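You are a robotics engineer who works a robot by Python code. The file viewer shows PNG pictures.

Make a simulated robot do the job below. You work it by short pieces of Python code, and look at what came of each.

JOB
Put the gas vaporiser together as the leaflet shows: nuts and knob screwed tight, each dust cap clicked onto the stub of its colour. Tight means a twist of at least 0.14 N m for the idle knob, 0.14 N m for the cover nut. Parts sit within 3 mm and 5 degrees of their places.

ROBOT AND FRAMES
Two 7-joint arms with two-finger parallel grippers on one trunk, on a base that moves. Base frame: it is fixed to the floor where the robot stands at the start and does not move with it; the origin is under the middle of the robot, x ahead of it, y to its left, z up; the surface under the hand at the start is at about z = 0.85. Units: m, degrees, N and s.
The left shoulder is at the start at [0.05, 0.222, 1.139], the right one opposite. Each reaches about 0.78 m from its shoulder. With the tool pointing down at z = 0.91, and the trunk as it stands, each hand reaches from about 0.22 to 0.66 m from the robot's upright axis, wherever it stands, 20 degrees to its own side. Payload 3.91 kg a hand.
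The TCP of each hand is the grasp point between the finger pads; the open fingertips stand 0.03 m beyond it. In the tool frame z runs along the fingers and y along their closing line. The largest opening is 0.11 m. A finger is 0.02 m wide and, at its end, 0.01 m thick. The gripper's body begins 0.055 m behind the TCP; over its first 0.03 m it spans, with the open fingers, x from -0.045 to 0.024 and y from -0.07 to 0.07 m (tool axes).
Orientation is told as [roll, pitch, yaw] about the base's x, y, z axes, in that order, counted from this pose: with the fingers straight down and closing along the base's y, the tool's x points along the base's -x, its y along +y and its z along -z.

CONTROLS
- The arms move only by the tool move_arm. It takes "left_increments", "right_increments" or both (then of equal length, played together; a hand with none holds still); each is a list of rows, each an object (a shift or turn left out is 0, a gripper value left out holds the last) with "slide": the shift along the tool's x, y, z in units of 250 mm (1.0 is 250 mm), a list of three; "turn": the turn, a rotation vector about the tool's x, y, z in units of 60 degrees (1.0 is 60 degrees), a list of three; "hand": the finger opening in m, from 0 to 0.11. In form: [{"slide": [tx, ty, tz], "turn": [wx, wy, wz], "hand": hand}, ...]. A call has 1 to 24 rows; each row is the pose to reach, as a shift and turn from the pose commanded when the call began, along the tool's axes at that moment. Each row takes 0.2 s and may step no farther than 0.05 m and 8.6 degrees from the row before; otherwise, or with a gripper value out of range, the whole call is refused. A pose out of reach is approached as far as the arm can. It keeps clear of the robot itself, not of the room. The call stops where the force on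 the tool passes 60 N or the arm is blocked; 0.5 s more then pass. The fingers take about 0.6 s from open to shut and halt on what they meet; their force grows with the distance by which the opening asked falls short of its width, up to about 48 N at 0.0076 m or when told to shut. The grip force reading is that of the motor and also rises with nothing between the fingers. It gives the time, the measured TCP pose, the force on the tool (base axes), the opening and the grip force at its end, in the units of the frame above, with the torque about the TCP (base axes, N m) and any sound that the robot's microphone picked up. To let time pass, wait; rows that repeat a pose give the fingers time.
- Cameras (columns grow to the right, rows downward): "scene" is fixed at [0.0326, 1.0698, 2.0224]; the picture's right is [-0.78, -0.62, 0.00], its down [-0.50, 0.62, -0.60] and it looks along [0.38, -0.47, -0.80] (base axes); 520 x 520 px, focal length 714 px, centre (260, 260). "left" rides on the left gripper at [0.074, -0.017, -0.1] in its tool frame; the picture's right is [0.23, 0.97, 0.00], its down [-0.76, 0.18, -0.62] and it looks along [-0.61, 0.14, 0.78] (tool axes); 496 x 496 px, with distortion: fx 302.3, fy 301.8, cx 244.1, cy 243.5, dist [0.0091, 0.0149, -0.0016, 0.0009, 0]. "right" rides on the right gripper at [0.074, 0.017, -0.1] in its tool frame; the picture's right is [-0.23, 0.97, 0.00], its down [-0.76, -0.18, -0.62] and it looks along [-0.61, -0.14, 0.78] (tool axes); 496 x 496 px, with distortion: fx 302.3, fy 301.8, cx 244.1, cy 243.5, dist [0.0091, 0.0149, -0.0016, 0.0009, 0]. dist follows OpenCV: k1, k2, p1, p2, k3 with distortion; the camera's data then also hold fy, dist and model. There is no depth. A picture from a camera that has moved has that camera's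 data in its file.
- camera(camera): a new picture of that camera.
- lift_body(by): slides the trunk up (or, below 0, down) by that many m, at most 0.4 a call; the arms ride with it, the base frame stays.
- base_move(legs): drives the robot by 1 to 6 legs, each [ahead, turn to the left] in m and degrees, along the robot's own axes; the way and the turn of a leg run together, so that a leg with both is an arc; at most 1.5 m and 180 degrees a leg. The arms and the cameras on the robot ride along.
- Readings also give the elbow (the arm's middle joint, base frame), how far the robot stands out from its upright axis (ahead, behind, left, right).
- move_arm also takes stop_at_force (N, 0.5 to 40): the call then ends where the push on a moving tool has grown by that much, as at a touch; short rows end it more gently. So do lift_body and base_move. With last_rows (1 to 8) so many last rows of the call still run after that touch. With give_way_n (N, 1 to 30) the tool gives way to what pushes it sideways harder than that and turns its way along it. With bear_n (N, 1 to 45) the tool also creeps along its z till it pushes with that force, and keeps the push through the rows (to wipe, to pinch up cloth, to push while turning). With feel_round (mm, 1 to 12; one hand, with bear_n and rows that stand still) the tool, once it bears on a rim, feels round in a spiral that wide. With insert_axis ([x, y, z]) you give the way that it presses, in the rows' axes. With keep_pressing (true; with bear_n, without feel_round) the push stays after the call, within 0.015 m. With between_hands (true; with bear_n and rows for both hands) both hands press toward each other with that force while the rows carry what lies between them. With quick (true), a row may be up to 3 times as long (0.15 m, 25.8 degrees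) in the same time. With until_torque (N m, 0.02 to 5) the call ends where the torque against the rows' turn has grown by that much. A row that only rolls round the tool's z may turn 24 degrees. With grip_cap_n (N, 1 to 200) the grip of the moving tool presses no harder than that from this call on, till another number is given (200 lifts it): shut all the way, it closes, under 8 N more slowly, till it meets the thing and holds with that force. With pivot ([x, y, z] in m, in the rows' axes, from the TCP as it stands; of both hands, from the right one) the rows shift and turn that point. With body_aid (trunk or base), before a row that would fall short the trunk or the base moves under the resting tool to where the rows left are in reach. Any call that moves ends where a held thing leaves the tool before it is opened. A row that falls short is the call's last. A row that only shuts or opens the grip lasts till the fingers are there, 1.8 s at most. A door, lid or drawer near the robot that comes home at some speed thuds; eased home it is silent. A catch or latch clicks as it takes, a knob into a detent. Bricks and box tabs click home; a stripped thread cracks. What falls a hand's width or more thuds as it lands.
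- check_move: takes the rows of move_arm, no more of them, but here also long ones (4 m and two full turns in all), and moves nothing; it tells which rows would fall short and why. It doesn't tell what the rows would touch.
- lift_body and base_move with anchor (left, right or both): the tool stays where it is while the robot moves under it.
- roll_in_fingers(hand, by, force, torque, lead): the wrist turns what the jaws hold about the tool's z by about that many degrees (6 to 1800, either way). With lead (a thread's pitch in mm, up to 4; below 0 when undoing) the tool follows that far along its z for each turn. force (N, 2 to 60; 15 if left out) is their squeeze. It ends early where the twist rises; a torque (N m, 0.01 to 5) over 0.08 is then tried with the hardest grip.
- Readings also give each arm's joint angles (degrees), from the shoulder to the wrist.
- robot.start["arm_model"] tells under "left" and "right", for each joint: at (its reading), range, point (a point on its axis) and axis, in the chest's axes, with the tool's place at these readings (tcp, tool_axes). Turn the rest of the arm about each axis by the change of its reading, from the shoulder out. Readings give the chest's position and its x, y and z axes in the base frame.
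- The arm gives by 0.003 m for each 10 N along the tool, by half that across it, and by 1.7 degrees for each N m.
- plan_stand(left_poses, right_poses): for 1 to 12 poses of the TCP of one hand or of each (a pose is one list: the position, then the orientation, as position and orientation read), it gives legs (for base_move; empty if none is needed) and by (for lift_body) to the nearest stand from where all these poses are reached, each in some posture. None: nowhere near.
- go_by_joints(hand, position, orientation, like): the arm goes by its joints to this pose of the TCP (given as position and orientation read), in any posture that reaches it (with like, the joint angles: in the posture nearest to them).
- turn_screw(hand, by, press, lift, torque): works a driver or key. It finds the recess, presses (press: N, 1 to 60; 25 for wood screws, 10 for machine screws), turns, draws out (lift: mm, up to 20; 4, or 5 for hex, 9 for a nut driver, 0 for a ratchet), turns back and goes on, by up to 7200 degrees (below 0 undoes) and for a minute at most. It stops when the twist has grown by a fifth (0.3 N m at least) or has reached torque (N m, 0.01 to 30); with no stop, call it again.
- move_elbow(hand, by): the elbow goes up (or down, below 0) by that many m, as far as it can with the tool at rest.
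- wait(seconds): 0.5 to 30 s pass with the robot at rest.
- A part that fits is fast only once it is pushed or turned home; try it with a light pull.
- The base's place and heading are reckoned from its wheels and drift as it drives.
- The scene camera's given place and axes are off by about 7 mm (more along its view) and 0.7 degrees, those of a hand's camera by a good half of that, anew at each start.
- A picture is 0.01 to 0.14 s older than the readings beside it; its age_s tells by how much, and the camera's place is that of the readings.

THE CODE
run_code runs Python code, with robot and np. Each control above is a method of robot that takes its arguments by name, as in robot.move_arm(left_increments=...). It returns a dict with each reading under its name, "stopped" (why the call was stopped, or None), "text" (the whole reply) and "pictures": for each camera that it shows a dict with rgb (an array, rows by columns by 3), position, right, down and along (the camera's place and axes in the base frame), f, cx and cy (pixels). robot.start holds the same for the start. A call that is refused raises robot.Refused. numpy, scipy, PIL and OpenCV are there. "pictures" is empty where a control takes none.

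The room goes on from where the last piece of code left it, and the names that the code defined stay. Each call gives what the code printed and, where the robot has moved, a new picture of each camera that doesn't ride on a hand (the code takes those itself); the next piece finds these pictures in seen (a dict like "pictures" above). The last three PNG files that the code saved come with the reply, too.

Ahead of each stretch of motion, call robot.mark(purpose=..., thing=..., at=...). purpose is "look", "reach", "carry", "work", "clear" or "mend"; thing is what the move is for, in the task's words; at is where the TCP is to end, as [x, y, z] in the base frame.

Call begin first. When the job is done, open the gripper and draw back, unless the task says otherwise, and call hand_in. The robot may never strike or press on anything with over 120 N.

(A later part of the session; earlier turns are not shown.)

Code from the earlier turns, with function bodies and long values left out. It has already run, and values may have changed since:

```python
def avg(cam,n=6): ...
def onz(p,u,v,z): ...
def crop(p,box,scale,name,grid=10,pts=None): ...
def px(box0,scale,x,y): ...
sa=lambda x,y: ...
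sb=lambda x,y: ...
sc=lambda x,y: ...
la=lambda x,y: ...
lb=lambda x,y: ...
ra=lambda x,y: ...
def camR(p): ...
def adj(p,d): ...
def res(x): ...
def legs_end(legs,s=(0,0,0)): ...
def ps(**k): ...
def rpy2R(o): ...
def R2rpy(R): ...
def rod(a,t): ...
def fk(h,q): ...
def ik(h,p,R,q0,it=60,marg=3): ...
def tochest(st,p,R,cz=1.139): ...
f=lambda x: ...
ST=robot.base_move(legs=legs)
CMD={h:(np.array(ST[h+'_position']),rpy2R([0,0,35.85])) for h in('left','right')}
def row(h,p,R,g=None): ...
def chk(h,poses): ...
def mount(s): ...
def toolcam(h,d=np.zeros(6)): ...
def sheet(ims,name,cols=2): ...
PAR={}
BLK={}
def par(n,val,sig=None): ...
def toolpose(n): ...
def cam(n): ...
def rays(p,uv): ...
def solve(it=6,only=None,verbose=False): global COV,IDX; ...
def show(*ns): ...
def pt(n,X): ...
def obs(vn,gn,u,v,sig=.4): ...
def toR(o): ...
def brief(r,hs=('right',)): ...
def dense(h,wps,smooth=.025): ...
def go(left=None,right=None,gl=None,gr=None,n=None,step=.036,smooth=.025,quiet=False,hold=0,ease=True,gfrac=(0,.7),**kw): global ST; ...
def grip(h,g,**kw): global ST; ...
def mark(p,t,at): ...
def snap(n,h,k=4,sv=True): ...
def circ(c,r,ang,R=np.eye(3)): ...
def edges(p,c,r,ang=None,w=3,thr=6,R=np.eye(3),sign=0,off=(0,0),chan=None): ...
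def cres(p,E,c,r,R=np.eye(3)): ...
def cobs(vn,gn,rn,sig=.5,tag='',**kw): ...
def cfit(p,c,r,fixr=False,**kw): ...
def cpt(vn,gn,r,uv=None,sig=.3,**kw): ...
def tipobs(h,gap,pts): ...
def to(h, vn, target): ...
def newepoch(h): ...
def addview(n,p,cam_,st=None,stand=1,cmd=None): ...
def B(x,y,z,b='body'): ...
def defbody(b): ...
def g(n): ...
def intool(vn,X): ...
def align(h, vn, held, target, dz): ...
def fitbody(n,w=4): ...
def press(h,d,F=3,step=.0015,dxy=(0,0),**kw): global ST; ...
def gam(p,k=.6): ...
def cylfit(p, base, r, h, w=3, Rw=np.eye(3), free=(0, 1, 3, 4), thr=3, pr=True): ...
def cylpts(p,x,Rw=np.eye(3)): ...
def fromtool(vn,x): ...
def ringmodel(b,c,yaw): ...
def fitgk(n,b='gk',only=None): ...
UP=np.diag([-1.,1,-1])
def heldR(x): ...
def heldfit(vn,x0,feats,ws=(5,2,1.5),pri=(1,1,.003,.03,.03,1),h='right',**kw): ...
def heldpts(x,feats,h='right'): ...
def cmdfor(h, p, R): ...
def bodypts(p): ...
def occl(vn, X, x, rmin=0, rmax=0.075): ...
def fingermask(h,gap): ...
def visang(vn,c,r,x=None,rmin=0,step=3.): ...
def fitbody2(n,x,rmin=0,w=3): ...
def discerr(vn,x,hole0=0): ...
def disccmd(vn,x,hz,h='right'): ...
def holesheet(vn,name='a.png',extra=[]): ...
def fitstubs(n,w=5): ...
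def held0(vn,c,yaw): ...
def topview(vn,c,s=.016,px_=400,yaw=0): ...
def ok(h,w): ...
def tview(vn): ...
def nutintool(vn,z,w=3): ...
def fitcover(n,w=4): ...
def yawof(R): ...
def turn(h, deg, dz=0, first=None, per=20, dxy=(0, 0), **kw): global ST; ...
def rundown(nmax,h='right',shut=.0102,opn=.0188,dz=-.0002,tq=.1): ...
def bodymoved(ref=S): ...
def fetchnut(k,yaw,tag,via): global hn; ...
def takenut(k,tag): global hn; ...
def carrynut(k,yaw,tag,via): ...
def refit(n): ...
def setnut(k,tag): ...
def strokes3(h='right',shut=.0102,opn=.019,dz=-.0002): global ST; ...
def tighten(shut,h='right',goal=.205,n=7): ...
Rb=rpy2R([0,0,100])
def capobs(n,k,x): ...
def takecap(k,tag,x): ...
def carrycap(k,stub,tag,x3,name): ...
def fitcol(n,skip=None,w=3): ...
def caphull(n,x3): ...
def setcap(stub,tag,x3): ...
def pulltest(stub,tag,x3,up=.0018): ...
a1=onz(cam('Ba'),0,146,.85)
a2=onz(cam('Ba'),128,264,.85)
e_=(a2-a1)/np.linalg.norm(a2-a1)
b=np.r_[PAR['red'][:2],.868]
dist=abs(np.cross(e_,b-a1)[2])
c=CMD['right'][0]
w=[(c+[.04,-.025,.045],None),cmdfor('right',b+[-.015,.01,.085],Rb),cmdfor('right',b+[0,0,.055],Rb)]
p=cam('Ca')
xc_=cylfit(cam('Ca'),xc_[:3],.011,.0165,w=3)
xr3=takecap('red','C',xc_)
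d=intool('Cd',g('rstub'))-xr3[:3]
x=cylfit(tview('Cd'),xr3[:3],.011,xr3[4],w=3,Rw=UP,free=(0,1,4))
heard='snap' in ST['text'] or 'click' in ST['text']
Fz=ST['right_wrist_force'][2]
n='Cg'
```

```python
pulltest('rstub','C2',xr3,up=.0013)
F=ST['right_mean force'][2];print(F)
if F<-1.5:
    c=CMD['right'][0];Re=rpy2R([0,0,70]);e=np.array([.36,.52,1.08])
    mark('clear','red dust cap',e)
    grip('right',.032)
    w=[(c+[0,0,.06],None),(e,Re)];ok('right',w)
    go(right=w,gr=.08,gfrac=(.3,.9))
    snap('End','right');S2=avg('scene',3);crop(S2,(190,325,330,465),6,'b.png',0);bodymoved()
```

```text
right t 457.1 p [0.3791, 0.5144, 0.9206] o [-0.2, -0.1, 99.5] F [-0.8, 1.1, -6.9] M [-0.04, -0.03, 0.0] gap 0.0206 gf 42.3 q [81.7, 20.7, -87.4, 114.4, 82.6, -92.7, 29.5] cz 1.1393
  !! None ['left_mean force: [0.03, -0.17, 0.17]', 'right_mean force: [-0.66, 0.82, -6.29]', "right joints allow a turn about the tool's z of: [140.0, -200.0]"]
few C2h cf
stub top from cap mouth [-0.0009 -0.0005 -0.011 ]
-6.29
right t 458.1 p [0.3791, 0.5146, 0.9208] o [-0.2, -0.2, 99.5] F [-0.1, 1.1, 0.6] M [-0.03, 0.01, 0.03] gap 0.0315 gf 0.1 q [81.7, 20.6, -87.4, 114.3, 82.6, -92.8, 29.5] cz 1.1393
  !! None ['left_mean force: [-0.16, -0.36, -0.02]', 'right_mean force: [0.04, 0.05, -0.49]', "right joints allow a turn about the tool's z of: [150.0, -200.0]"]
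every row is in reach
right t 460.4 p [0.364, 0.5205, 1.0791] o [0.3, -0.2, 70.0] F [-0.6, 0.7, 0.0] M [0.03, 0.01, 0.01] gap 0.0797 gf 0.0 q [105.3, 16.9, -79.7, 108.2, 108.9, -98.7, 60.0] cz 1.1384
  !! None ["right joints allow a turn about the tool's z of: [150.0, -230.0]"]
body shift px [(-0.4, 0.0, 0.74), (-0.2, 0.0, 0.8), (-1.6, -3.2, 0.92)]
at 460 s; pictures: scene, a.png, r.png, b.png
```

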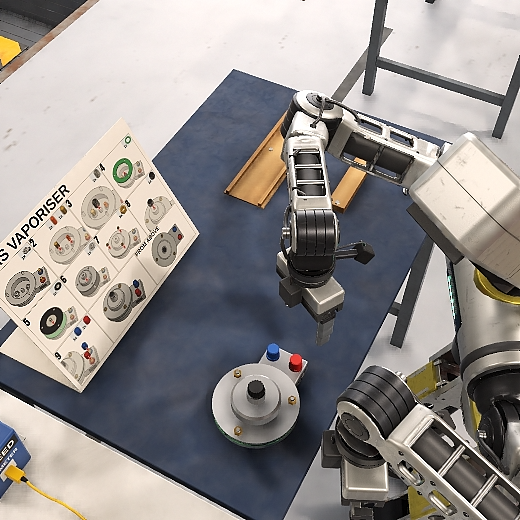

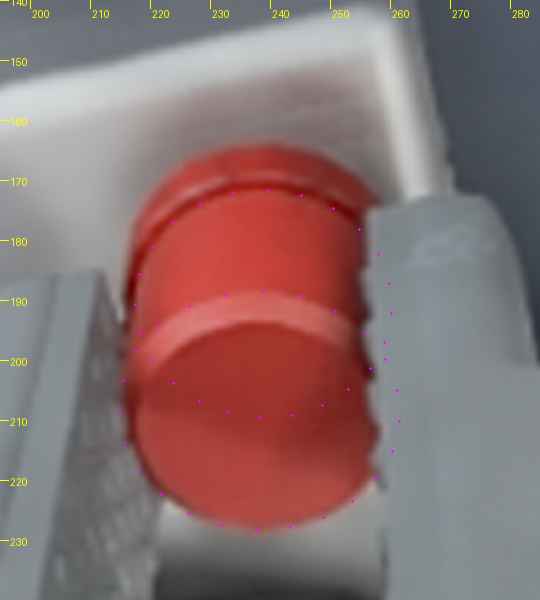

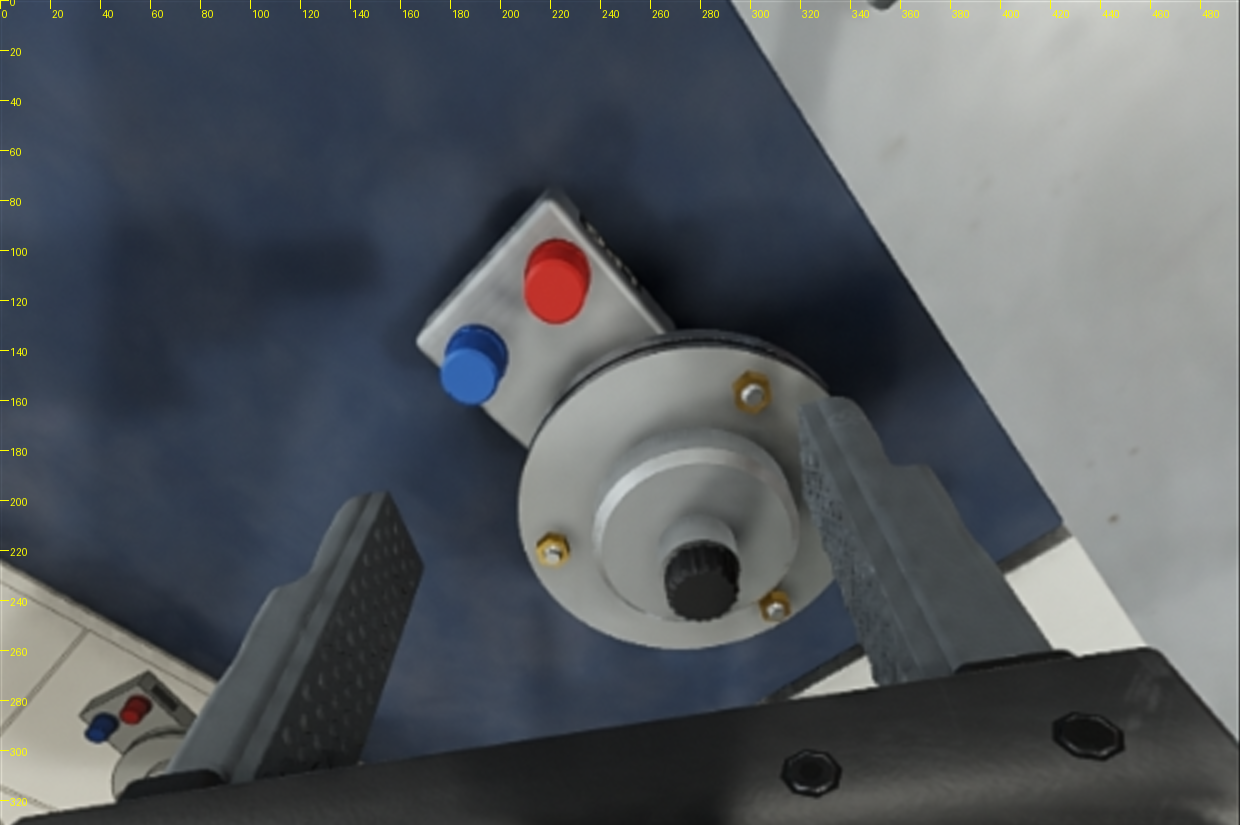

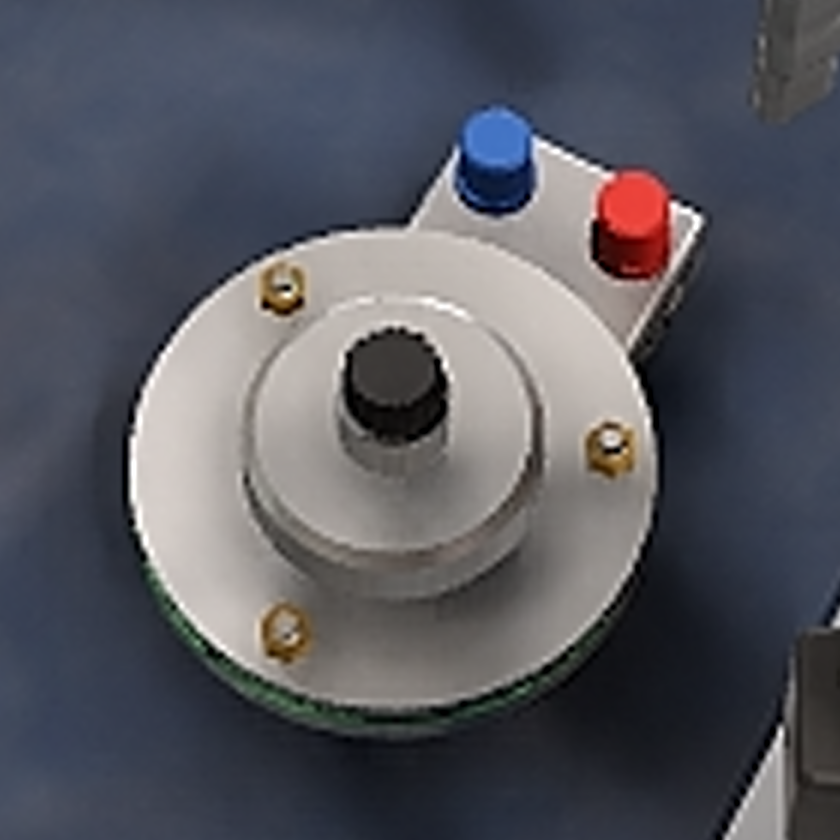

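Request:
hand_in()

```text
Handed in.
```

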